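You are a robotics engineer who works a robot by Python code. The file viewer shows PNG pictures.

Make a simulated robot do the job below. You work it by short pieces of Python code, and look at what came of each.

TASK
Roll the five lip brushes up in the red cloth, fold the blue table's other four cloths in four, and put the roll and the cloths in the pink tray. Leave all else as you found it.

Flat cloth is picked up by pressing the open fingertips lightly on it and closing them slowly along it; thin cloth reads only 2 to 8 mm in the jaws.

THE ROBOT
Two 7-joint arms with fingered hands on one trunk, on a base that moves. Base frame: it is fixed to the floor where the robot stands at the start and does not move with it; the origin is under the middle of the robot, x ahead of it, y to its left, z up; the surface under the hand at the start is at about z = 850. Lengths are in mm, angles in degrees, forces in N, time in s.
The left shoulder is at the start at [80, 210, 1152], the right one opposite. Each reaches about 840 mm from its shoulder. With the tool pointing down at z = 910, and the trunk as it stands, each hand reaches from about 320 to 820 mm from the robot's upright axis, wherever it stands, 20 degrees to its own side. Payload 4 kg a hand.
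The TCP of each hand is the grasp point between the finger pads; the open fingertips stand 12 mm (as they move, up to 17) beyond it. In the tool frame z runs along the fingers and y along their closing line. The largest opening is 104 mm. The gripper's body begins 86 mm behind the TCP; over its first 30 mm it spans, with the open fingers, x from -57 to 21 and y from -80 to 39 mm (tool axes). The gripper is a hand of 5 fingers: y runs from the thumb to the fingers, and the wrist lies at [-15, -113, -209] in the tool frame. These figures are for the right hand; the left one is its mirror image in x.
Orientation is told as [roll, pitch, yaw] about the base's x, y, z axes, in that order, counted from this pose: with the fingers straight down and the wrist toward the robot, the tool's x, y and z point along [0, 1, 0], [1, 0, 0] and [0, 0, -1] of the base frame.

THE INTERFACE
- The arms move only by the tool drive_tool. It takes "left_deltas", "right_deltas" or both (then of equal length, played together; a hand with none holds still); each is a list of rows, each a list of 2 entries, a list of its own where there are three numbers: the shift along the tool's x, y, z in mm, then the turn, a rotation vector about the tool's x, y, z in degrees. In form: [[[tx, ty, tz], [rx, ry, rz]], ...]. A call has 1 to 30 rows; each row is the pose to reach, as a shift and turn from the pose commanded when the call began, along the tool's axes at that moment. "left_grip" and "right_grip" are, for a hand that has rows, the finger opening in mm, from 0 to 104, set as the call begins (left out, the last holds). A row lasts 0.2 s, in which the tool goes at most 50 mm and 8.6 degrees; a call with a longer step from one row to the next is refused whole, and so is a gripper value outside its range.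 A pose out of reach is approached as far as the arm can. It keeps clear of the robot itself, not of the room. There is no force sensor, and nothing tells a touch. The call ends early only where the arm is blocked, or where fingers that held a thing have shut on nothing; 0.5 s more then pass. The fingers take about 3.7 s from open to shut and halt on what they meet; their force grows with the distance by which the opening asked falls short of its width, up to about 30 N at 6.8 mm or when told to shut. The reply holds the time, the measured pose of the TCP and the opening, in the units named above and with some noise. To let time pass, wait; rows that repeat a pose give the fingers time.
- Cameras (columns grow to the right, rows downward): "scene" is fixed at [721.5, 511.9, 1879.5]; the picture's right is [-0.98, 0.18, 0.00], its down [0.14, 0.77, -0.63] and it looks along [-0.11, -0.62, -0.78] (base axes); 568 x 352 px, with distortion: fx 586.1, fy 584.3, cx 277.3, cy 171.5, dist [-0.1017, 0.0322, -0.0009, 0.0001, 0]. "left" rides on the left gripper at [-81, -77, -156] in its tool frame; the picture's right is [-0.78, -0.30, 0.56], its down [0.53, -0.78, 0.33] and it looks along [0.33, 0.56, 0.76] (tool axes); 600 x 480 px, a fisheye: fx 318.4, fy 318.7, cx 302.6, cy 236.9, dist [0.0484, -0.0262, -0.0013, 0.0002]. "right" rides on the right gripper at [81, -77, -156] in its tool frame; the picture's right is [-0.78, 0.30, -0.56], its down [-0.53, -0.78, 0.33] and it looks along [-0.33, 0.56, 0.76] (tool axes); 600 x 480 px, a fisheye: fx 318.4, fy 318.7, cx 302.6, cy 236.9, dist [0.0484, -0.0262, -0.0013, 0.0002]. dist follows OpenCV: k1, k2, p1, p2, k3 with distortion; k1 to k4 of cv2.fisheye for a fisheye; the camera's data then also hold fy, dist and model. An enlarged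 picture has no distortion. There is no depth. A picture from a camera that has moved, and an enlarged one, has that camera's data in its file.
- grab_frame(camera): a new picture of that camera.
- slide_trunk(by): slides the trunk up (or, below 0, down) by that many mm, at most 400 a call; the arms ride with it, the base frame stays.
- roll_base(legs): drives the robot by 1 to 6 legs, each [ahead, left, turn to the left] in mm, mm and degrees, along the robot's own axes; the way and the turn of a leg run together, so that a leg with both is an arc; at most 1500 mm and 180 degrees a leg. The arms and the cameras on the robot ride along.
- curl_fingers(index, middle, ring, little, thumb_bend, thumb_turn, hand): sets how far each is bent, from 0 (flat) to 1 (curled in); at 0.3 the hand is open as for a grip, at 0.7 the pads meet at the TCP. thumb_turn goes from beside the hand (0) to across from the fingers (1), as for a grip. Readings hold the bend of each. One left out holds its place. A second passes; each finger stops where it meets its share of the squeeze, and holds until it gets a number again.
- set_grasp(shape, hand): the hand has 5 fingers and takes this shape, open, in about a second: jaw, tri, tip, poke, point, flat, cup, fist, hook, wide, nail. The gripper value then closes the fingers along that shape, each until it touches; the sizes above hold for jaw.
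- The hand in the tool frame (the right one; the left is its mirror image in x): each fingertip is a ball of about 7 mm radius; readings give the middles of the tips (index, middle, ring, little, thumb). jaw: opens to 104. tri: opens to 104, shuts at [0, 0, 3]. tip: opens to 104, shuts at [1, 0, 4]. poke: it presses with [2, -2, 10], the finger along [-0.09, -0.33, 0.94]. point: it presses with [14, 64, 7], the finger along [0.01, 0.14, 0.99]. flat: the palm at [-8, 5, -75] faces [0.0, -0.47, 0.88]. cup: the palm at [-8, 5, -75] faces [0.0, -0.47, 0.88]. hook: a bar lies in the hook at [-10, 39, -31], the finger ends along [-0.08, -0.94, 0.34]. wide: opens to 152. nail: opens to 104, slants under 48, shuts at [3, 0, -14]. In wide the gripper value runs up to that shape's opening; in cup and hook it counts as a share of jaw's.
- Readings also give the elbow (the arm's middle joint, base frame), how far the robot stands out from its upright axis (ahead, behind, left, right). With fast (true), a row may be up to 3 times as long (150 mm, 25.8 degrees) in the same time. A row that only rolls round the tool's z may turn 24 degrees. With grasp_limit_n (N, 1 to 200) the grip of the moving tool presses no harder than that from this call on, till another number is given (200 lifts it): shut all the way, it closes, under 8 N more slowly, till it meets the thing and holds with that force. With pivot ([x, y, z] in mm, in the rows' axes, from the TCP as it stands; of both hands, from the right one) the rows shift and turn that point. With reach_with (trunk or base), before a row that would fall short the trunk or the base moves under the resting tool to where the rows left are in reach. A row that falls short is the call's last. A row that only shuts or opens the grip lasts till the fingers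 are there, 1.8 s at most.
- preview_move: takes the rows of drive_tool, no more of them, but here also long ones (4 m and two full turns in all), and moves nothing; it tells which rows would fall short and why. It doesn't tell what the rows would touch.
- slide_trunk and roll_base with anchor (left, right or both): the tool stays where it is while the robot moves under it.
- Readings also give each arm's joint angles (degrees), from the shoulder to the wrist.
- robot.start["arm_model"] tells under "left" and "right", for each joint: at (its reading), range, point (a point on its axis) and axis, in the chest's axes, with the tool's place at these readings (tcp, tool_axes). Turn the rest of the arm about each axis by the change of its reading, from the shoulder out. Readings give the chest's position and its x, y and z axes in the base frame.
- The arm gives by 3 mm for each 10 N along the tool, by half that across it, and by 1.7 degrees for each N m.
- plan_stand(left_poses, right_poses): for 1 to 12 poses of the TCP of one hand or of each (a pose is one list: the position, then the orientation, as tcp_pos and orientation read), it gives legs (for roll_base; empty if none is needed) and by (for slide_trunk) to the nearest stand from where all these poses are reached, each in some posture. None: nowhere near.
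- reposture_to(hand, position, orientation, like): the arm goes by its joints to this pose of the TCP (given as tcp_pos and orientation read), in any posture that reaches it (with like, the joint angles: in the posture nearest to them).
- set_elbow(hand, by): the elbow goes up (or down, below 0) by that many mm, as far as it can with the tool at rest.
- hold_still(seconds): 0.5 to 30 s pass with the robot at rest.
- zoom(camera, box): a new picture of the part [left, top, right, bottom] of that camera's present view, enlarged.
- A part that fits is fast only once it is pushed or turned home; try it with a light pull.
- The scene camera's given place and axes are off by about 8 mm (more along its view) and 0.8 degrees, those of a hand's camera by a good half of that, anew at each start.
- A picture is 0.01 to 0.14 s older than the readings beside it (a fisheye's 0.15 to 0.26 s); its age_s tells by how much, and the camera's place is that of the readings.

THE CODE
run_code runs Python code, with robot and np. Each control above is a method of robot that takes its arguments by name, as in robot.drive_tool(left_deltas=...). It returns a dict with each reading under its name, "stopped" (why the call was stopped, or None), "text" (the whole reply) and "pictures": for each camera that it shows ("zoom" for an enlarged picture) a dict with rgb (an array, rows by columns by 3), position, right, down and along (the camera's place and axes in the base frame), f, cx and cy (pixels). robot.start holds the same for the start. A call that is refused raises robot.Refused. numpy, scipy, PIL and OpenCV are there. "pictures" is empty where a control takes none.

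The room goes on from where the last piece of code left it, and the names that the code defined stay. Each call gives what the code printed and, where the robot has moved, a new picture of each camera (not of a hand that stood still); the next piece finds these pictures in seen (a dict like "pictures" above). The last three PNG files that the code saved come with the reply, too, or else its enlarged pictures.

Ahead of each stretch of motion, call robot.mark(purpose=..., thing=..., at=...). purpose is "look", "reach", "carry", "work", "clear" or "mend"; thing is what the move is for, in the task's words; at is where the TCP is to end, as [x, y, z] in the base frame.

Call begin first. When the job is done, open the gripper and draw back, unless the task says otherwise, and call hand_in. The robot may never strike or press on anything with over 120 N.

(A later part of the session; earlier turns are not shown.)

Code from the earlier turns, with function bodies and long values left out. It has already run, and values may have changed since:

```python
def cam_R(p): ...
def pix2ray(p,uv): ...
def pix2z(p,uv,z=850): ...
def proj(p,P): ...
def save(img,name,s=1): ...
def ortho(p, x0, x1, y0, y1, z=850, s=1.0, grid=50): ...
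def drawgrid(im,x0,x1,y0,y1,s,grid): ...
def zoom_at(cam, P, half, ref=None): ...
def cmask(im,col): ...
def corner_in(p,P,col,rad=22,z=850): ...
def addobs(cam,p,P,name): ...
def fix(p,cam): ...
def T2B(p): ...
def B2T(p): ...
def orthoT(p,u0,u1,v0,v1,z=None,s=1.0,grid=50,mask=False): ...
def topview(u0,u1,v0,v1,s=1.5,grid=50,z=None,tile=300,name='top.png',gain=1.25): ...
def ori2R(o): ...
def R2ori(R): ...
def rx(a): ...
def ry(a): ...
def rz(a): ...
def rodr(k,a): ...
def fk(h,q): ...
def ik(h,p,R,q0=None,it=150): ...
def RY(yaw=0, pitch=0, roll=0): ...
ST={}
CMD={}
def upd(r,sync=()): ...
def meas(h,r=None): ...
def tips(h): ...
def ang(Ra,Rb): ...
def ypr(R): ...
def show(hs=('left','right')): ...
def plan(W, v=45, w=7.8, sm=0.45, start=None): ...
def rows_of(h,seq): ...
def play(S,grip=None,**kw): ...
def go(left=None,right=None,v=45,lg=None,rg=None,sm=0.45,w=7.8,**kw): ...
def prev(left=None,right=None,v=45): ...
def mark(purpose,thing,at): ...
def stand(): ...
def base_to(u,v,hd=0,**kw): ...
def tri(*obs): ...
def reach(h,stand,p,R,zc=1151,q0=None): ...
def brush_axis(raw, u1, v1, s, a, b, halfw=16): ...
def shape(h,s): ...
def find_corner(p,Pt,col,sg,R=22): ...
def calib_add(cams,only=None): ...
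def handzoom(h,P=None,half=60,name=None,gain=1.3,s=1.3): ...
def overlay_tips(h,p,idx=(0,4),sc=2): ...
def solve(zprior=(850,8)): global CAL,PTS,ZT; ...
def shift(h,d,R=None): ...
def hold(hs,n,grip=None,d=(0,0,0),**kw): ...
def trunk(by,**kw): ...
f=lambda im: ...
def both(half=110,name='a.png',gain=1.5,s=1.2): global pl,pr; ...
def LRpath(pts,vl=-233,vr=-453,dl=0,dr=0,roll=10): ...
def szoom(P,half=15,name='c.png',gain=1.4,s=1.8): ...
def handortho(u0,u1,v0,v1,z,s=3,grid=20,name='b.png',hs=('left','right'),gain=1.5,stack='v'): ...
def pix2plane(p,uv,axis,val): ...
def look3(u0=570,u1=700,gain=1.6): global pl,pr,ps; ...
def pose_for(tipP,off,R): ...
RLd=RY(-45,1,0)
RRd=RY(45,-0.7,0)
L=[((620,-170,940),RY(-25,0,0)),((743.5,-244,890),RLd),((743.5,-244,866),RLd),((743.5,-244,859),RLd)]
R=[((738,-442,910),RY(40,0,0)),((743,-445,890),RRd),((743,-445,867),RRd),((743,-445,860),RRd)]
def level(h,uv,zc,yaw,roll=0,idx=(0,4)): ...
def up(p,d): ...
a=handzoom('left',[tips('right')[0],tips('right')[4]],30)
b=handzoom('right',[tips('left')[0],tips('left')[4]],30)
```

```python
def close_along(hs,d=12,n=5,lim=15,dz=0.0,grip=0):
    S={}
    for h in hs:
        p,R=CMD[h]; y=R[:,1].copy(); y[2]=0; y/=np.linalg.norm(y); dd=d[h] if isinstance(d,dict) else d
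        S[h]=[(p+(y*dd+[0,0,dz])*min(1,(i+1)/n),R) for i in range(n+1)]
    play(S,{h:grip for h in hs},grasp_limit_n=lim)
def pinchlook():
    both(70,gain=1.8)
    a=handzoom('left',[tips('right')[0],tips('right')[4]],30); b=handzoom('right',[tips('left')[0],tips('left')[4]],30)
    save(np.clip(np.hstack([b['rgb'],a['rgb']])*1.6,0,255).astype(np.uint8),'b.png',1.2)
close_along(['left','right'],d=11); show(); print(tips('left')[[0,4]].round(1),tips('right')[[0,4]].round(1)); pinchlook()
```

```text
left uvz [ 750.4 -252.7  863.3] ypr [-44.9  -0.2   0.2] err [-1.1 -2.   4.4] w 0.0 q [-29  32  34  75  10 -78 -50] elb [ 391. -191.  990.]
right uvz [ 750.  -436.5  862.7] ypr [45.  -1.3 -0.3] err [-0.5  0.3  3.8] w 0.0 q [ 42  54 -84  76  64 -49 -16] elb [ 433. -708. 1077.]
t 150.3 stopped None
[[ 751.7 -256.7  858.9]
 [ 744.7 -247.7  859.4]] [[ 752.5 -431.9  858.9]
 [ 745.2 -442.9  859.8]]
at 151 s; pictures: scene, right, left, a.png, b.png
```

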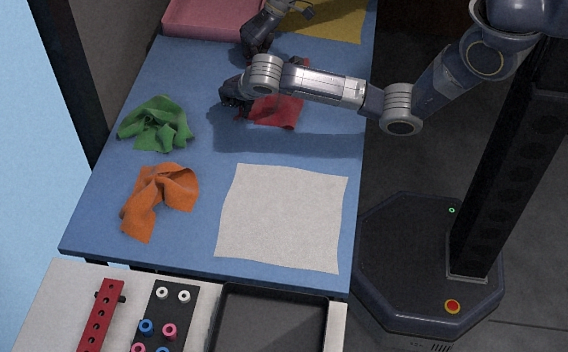

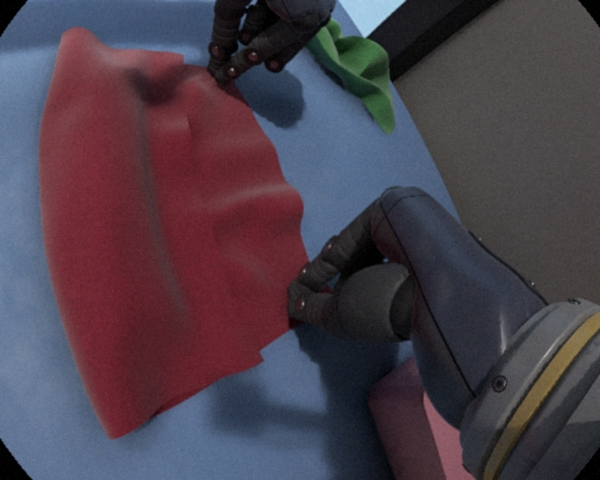

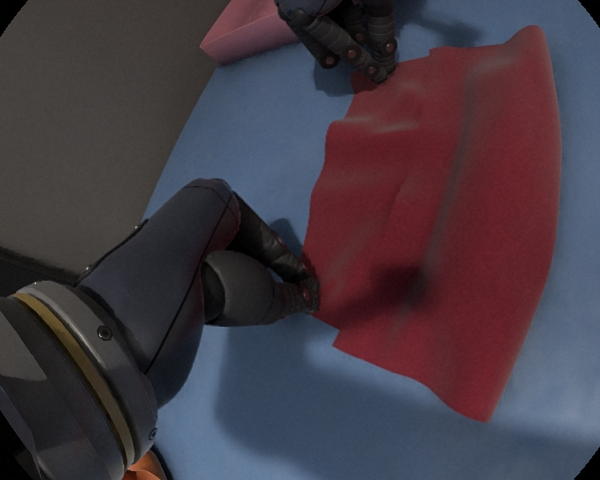

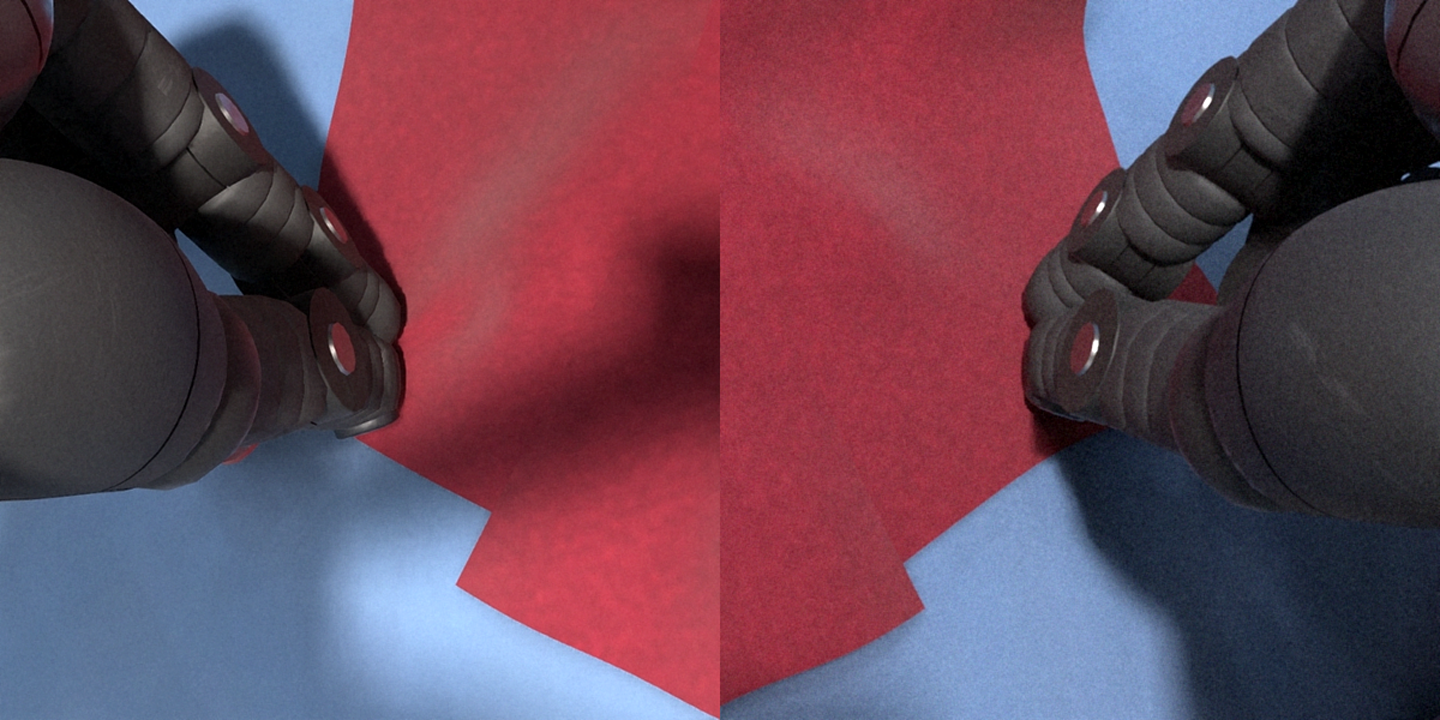

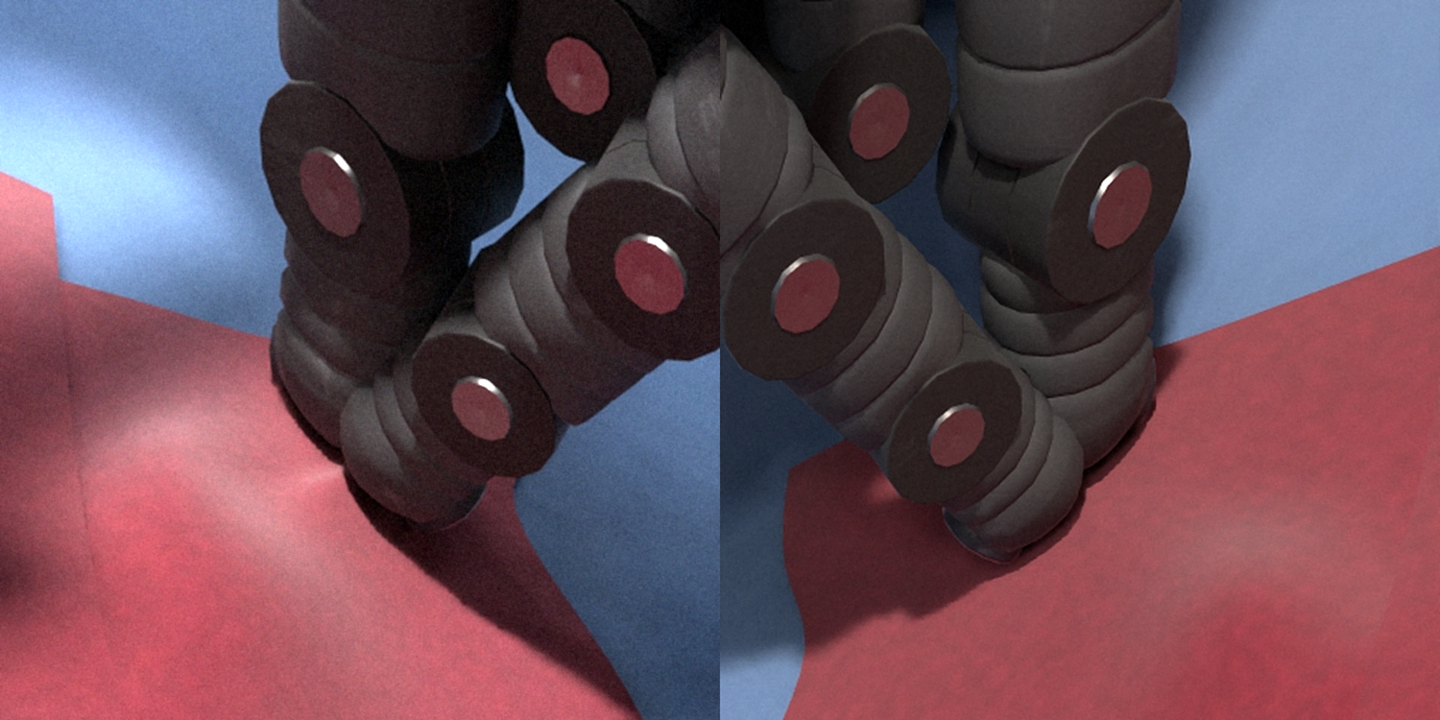

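```python
mark('mend','far corners of the red cloth',(738,-240,880))
close_along(['left','right'],d=-11,grip=26,lim=15)
RLc=RY(0,0,-10); RRc=RY(0,-1,10)
go([shift('left',(0,0,16)),((738,-240,882),RLc)],[shift('right',(0,0,16)),((738,-450,882),RRc)],v=[8,15],rg=29,lg=29); show(); print(tips('left')[[0,4]].round(1),tips('right')[[0,4]].round(1))
handortho(590,790,-490,-200,852,s=2.7,grid=10,stack='h',gain=1.7)
```

```text
left uvz [ 737.7 -241.8  881.1] ypr [-0.3  0.2 -9.8] err [-0.3 -1.8 -0.9] w 28.1 q [-44  26  42  89  -9 -71   2] elb [ 343. -201.  975.]
right uvz [ 738.9 -449.5  882.4] ypr [-0.2 -1.1  9.9] err [0.9 0.5 0.4] w 28.9 q [ 45  43 -80  91  25 -62  44] elb [ 392. -688. 1029.]
t 155.6 stopped None
[[ 759.3 -242.1  876.8]
 [ 714.7 -242.8  879.2]] [[ 760.5 -448.9  879.7]
 [ 716.3 -448.5  879.6]]
at 156 s; pictures: scene, right, left, b.png
```

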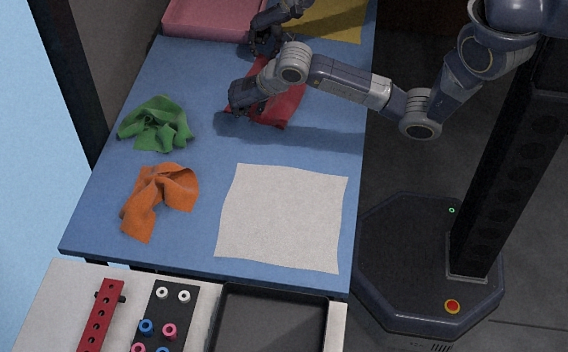

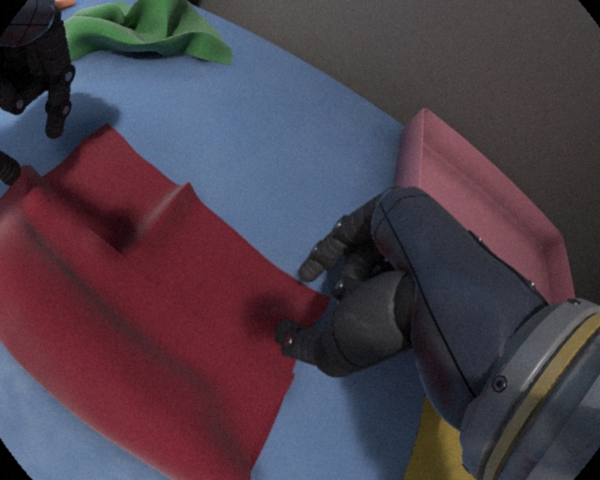

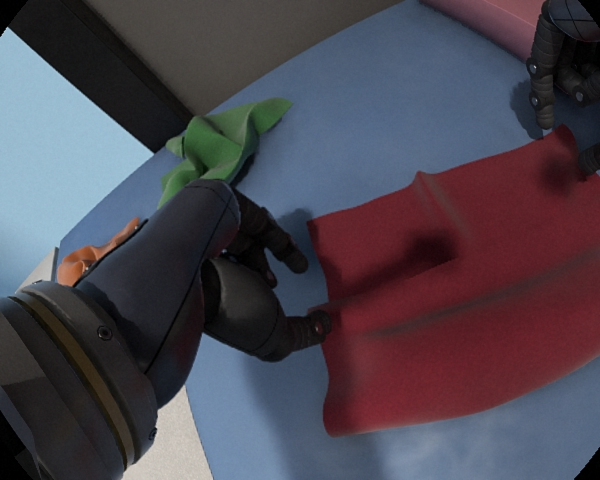

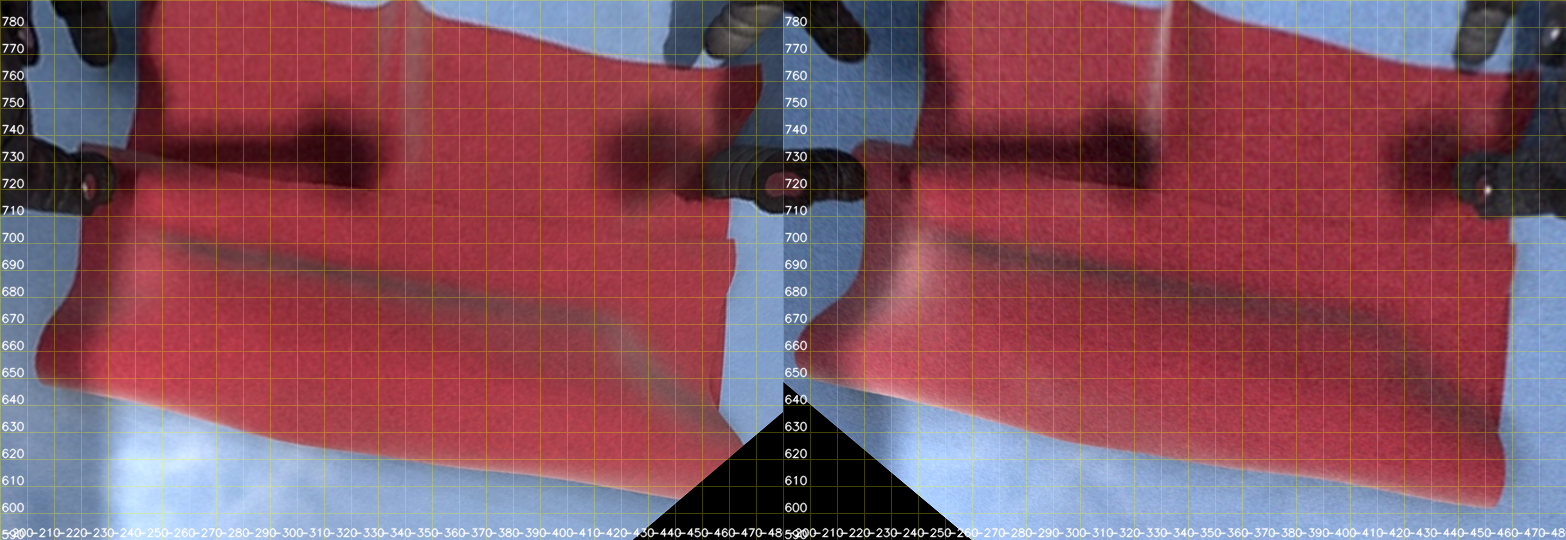

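```python
handortho(590,820,-490,-200,852,s=2.7,grid=10,stack='h',gain=1.7)
ps=szoom([(590,-210,850),(800,-210,850),(655,-460,880)],half=6,name='a.png',gain=1.6)
```

```text
at 156 s; pictures: b.png, a.png
```

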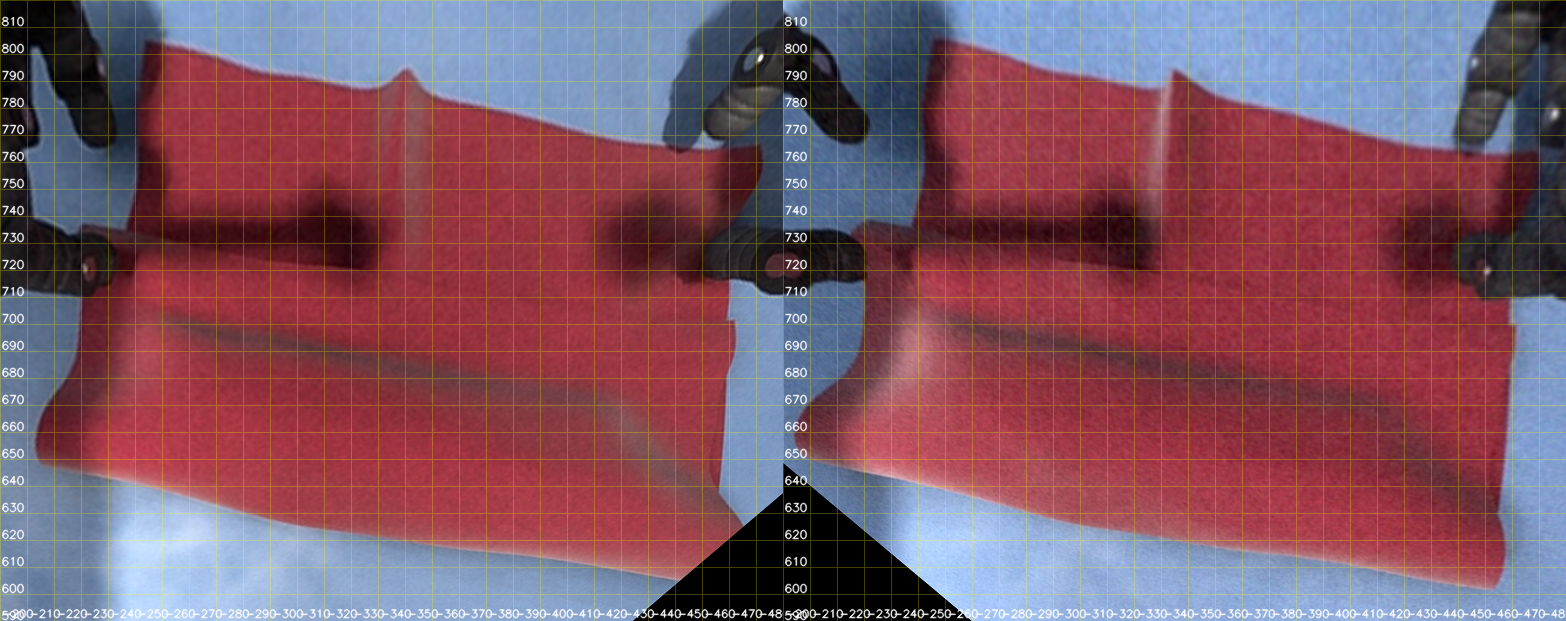

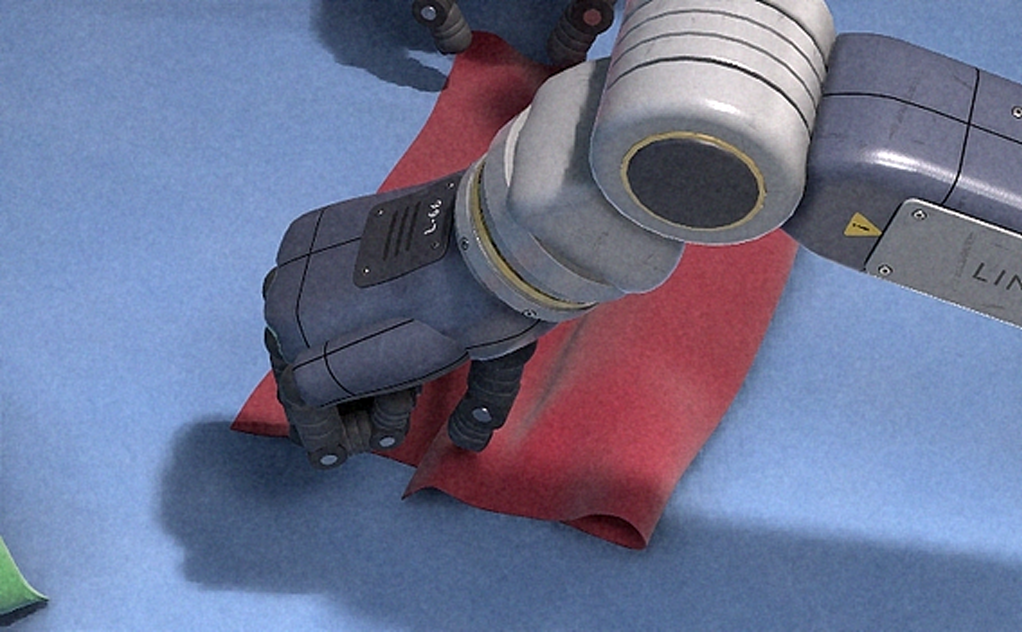

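```python
mark('reach','far corners of the red cloth',(774,-255,859))
RLc=RY(-8,0,-10); RRc=RY(-6,-1,10)
a=((774.5,-254,859.2),RLc); b=((735,-450,859),RRc); a=(np.array(a[0]),a[1]); b=(np.array(b[0]),b[1])
go([up(a,20),up(a,7),a],[up(b,20),up(b,7),b],v=[20,10,4],grasp_limit_n=5); show(); print(tips('left')[[0,4]].round(1),tips('right')[[0,4]].round(1))
close_along(['left','right'],d=3,lim=15,dz=0.5); show(); print(tips('left')[[0,4]].round(1),tips('right')[[0,4]].round(1)); pinchlook()
```

```text
left uvz [ 773.6 -255.6  862.3] ypr [-8.  -0.1 -9.8] err [-0.9 -1.6  3.1] w 28.7 q [-37  32  40  76  -5 -66  -9] elb [ 377. -209.  989.]
right uvz [ 734.7 -449.6  862.3] ypr [-5.8 -1.4 10.2] err [-0.3  0.4  3.3] w 28.9 q [ 45  38 -80  90  17 -62  50] elb [ 380. -675. 1015.]
t 157.3 stopped None
[[ 795.  -258.9  858.1]
 [ 751.6 -253.6  859. ]] [[ 756.2 -451.2  859.7]
 [ 712.2 -446.2  858.8]]
left uvz [ 776.7 -256.9  862.5] ypr [-8.  -0.1 -9.8] err [-0.7 -2.5  2.8] w 0.0 q [-36  33  40  76  -5 -66  -9] elb [ 380. -210.  991.]
right uvz [ 737.9 -449.1  863.2] ypr [-5.7 -1.4 10.2] err [-0.1  1.2  3.7] w 0.0 q [ 44  39 -79  89  18 -62  50] elb [ 384. -674. 1016.]
t 160.4 stopped None
[[ 780.5 -259.6  858.9]
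 [ 767.8 -254.7  859.9]] [[ 742.1 -446.9  860.1]
 [ 729.  -446.7  859. ]]
at 160 s; pictures: scene, right, left, a.png, b.png
```

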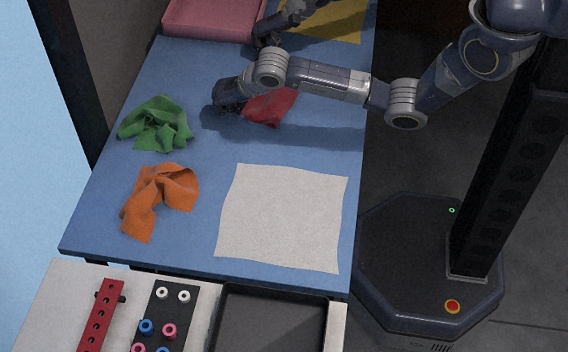

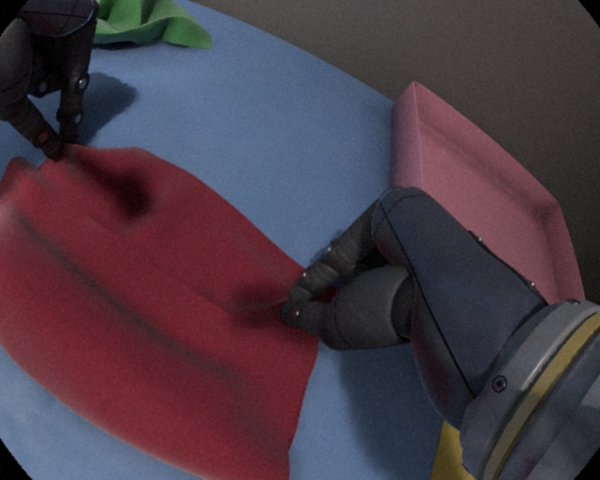

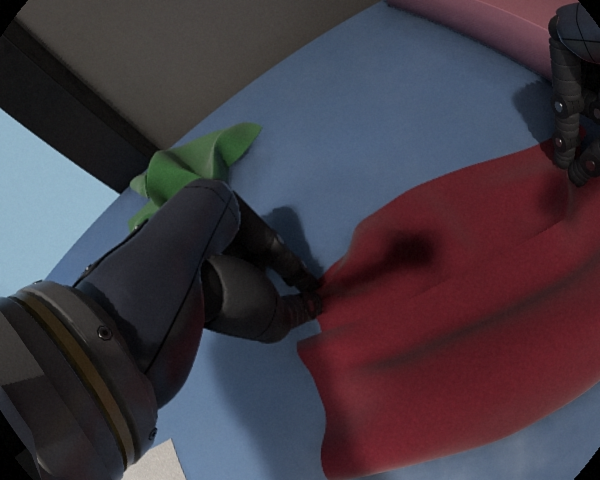

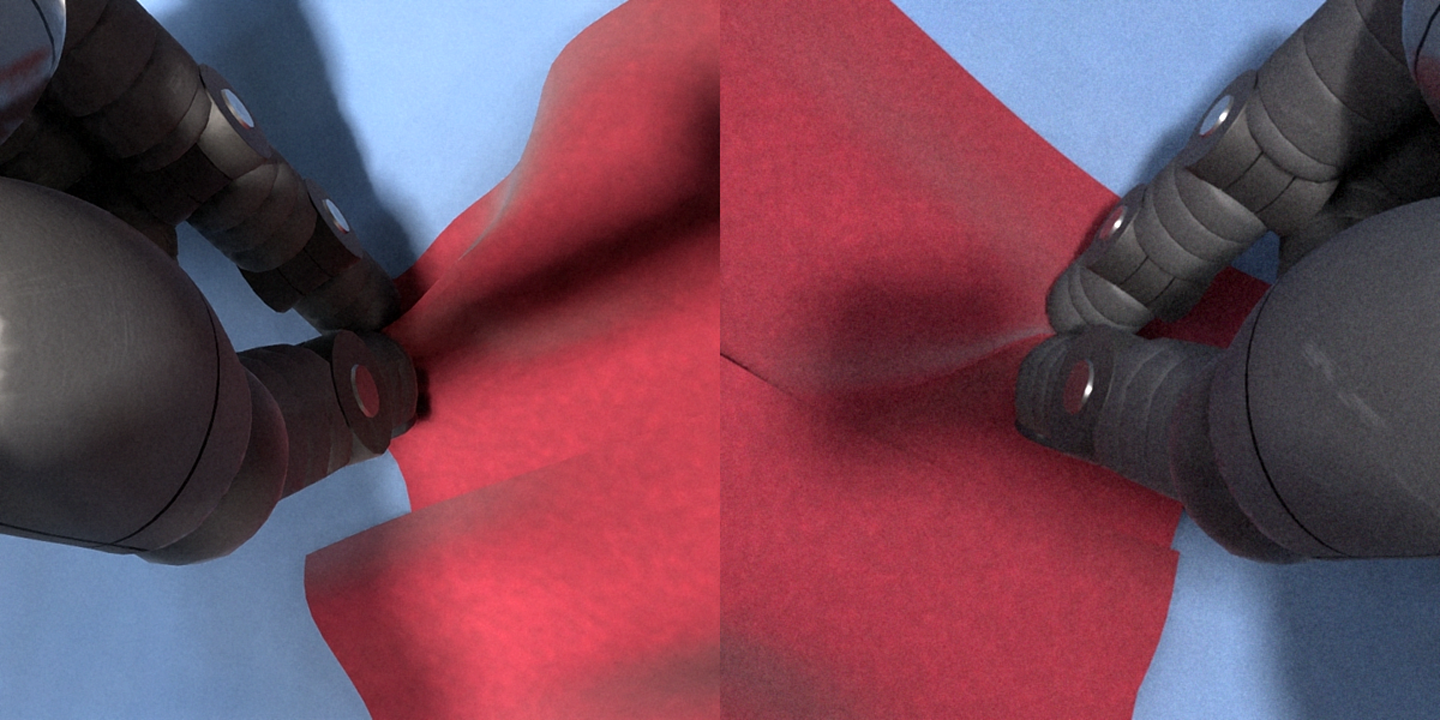

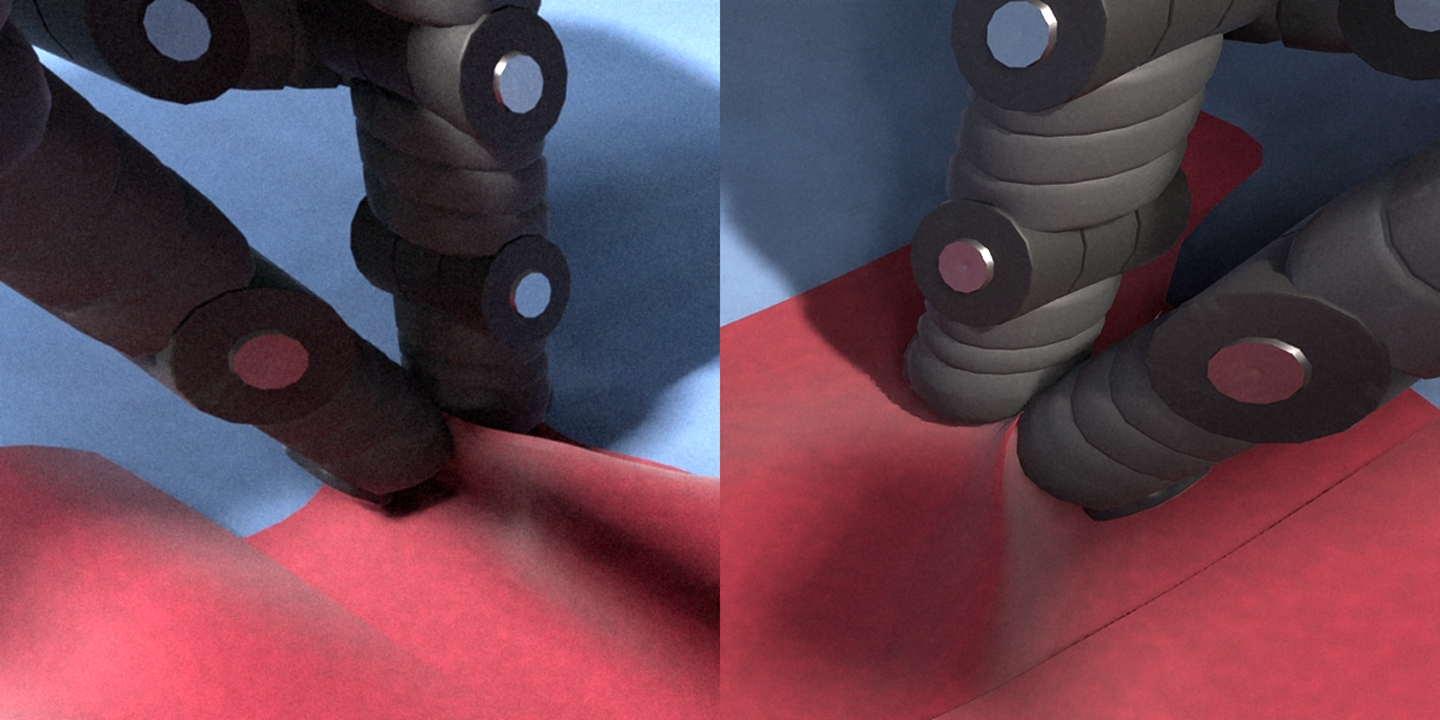

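```python
mark('work','roll the red cloth round the lip brushes',(735,-250,915))
A0=-10.5; C0_=np.array([757.5,-352.5,0]); av=rz(A0)@[1,0,0]; bv=rz(A0)@[0,1,0]
def pair(pts,half,yaw=A0,roll=10):
    L=[(C0_+av*t+bv*hf+[0,0,z],RY(yaw+2,p,-roll)) for (t,z,p),hf in zip(pts,half)]
    R=[(C0_+av*t-bv*hf+[0,0,z],RY(yaw+3,p,roll)) for (t,z,p),hf in zip(pts,half)]
    return L,R
L,R=pair([(-1,878,0),(-10,900,-4),(-24,918,-8)],[100,102,103])
go(L,R,v=[7,10,10]); show(); both(130)
ps=szoom([(590,-210,850),(800,-210,850),(655,-460,930)],half=6,name='b.png',gain=1.6)
```

```text
left uvz [ 752.  -248.6  917.4] ypr [-8.8 -7.7 -9.9] err [-0.7 -1.8 -0.6] w 0.0 q [-41  26  41  92  -1 -69 -10] elb [ 349. -200.  976.]
right uvz [ 714.9 -448.4  918.3] ypr [-7.5 -7.9 10. ] err [-0.2  1.   0.3] w 0.0 q [ 50  37 -82 104   9 -69  53] elb [ 363. -679. 1009.]
t 162.5 stopped None
at 163 s; pictures: scene, right, left, a.png, b.png
```

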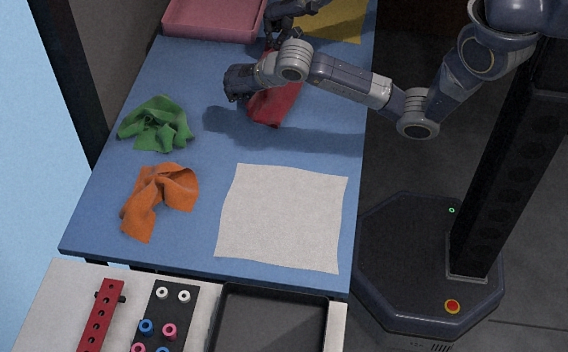

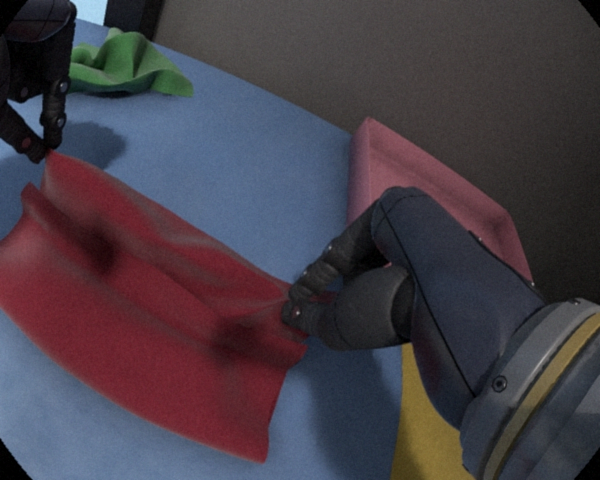

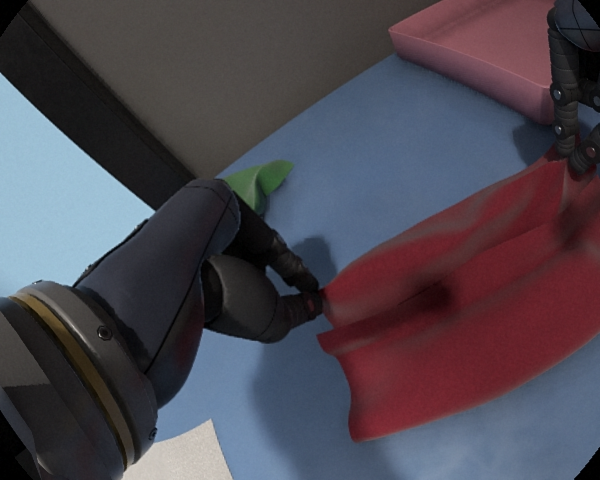

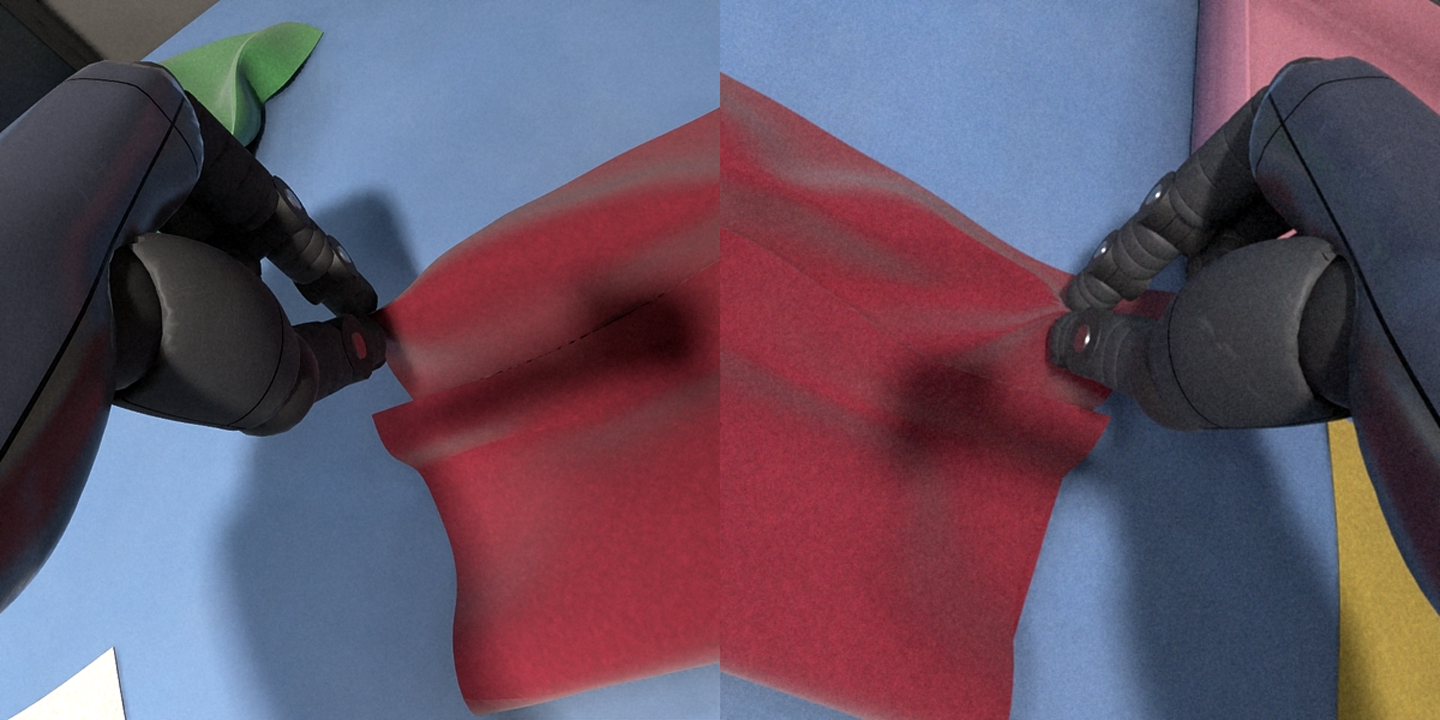

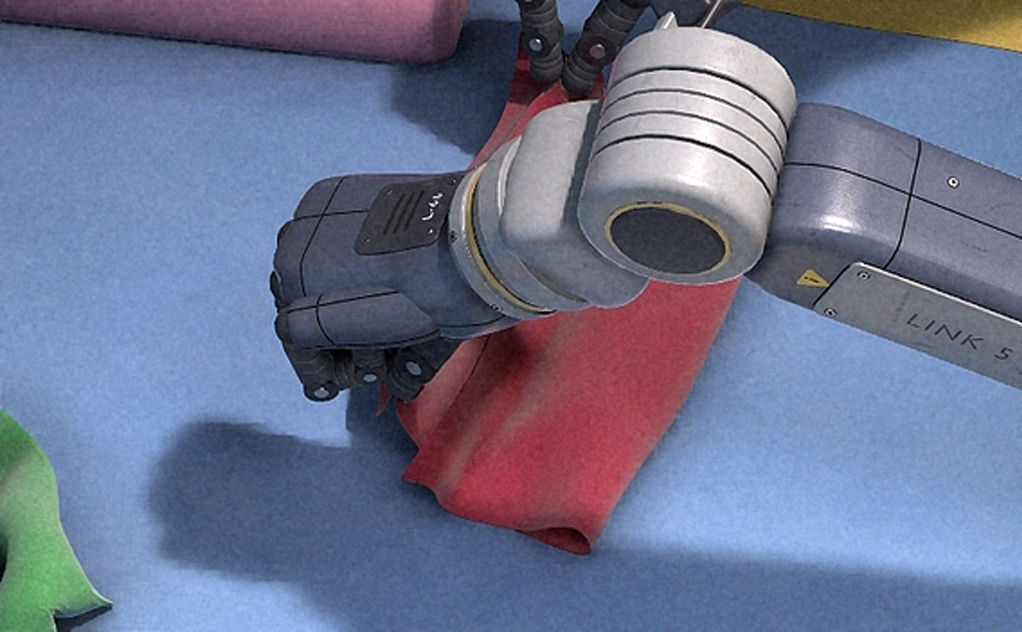

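```python
def state(name='b.png',u0=560,u1=800,z=862):
    handortho(u0,u1,-490,-190,z,s=2.5,grid=20,stack='h',gain=1.7,name=name)
state('c.png')
L,R=pair([(-40,934,-8),(-52,944,-8)],[104,104.5])
go(L,R,v=8); show(); state()
ps=szoom([(590,-210,850),(780,-210,850),(655,-460,950)],half=6,name='a.png',gain=1.6)
```

```text
left uvz [ 724.4 -242.5  943.2] ypr [-8.8 -7.6 -9.9] err [-1.  -2.2 -0.8] w 0.0 q [-43  24  41 101   0 -76  -8] elb [ 338. -194.  971.]
right uvz [ 687.5 -445.4  943.6] ypr [-7.5 -7.8 10. ] err [ 0.2  0.4 -0.4] w 0.0 q [ 52  36 -84 112   9 -76  54] elb [ 357. -682. 1009.]
t 164.4 stopped None
at 165 s; pictures: scene, right, left, c.png, b.png, a.png
```

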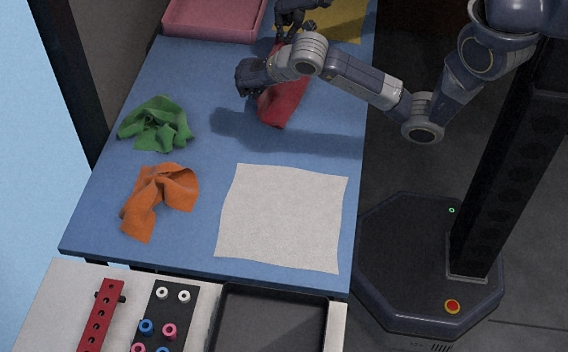

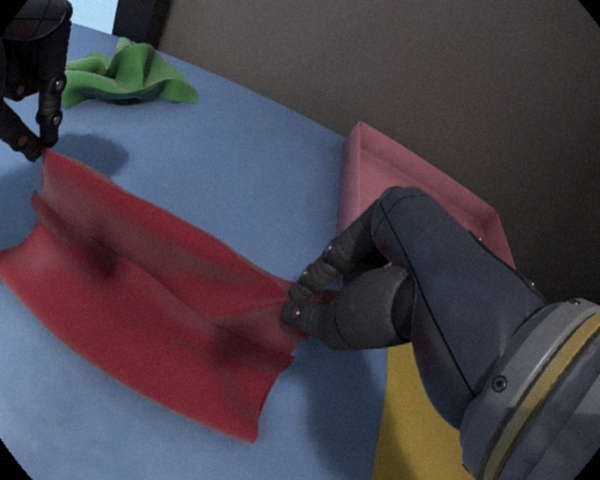

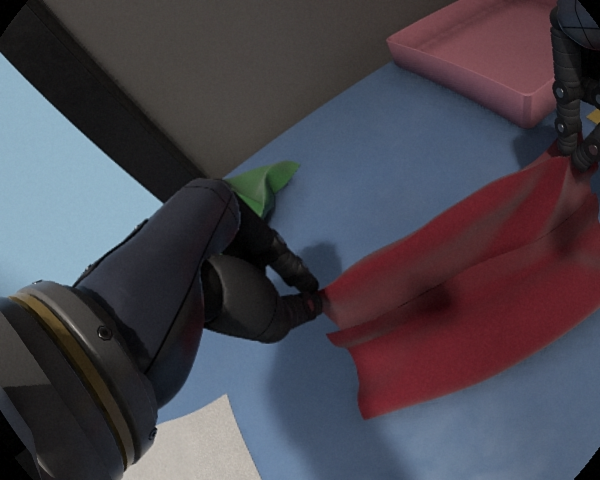

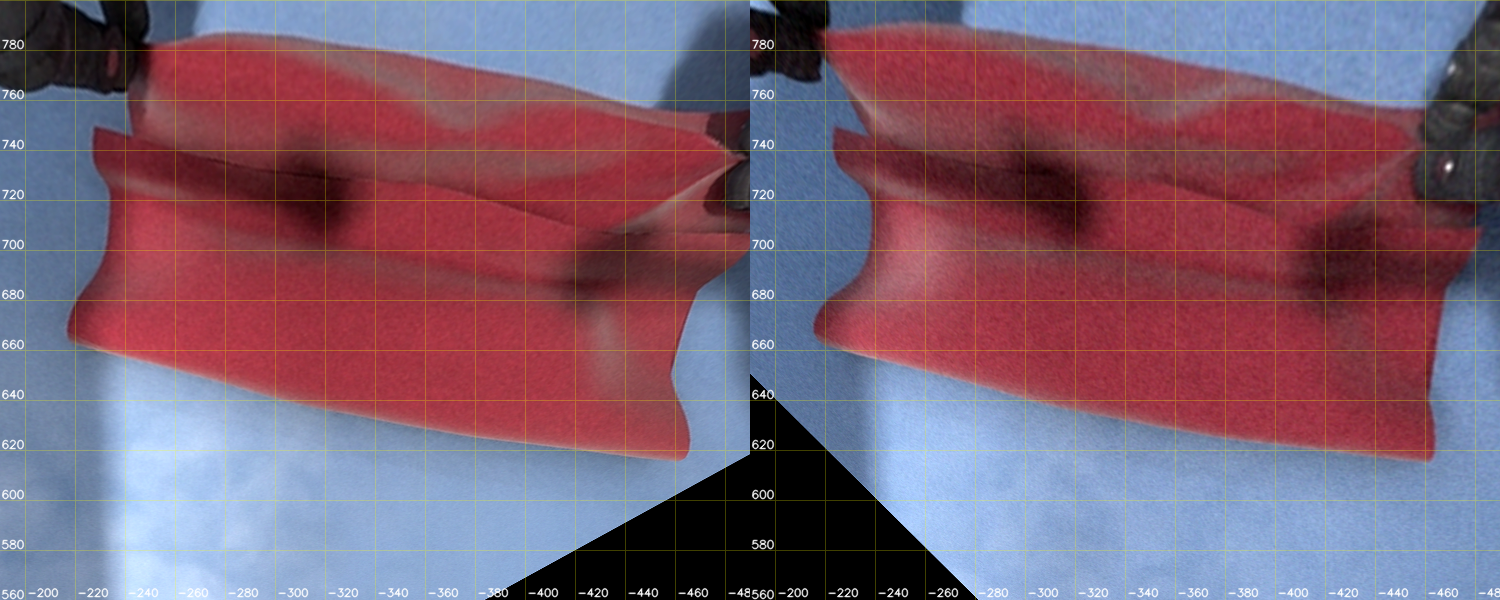

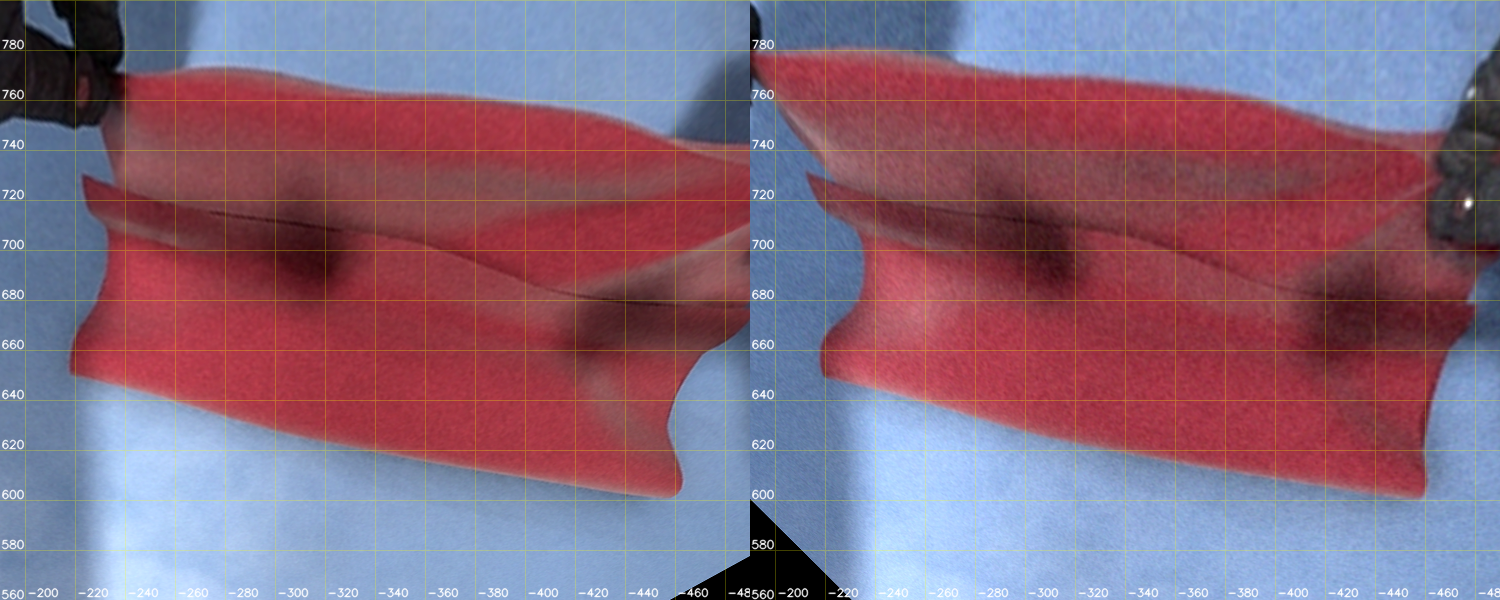

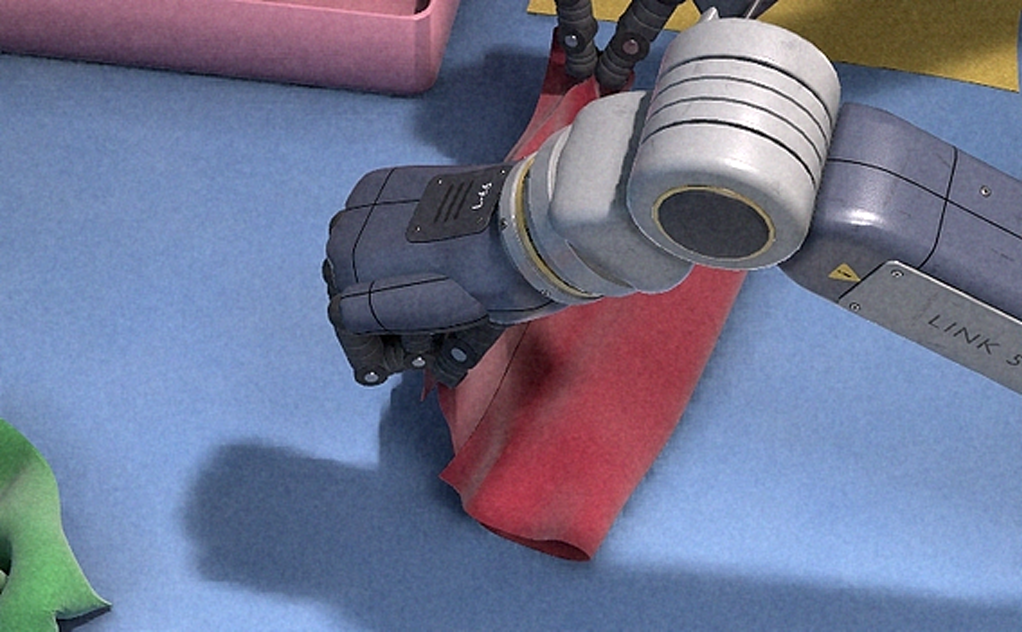

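```python
def campos(h):
    return B2T(fix(robot.grab_frame(camera=h)['pictures'][h],h)['position'])
def tri_o(a,b,z0,cl=None,cr=None):
    cl=campos('left') if cl is None else cl; cr=campos('right') if cr is None else cr
    A=np.zeros((3,3)); bb=np.zeros(3)
    for o,q in((cl,a),(cr,b)):
        d=np.array([*q,z0])-o; d/=np.linalg.norm(d); M=np.eye(3)-np.outer(d,d); A+=M; bb+=M@o
    return np.linalg.solve(A,bb).round(1)
cl,cr=campos('left'),campos('right'); print(cl,cr)
print('flap1 L corner',tri_o((729,-223),(731,-213),862,cl,cr)); print('flap1 R corner',tri_o((677,-493),(677,-480),862,cl,cr)); print('fold L',tri_o((651,-218),(651,-218),862,cl,cr))
print('valley L',tri_o((700,-233),(700,-235),862,cl,cr),'valley R',tri_o((640,-459),(630,-461),862,cl,cr))
ps=szoom([(640,-215,850),(740,-215,850),(690,-260,900)],half=6,name='a.png',gain=1.7)
```

```text
[ 610.73319518 -278.92785635 1106.40691272] [ 593.54483573 -377.59569727 1103.45251097]
flap1 L corner [ 718.4 -228.1  884.1]
flap1 R corner [ 668.7 -468.8  889.1]
fold L [ 651. -218.  862.]
valley L [ 702.  -232.1  857.1] valley R [ 636.3 -464.9  852.6]
at 165 s; pictures: a.png
```

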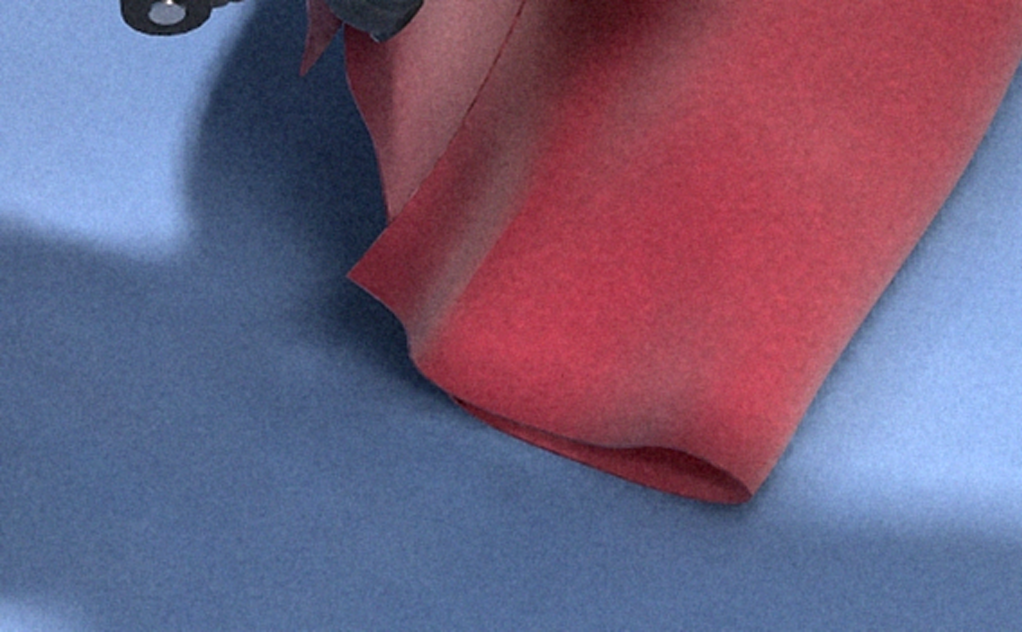

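```python
L,R=pair([(-70,968,-8)],[105])
go(L,R,v=8); show(); state(u0=540,u1=780)
ps=szoom([(580,-210,850),(740,-210,850),(640,-460,930)],half=6,name='a.png',gain=1.6)
```

```text
left uvz [ 707.1 -238.4  967.7] ypr [-8.8 -7.6 -9.9] err [-0.7 -1.9 -0.3] w 0.0 q [-43  24  40 107  -1 -82  -7] elb [ 338. -194.  972.]
right uvz [ 669.4 -442.7  967.9] ypr [-7.5 -7.9 10. ] err [-0.2  0.3 -0.1] w 0.0 q [ 52  37 -82 117  10 -82  54] elb [ 360. -683. 1010.]
t 165.8 stopped None
at 166 s; pictures: scene, right, left, b.png, a.png
```

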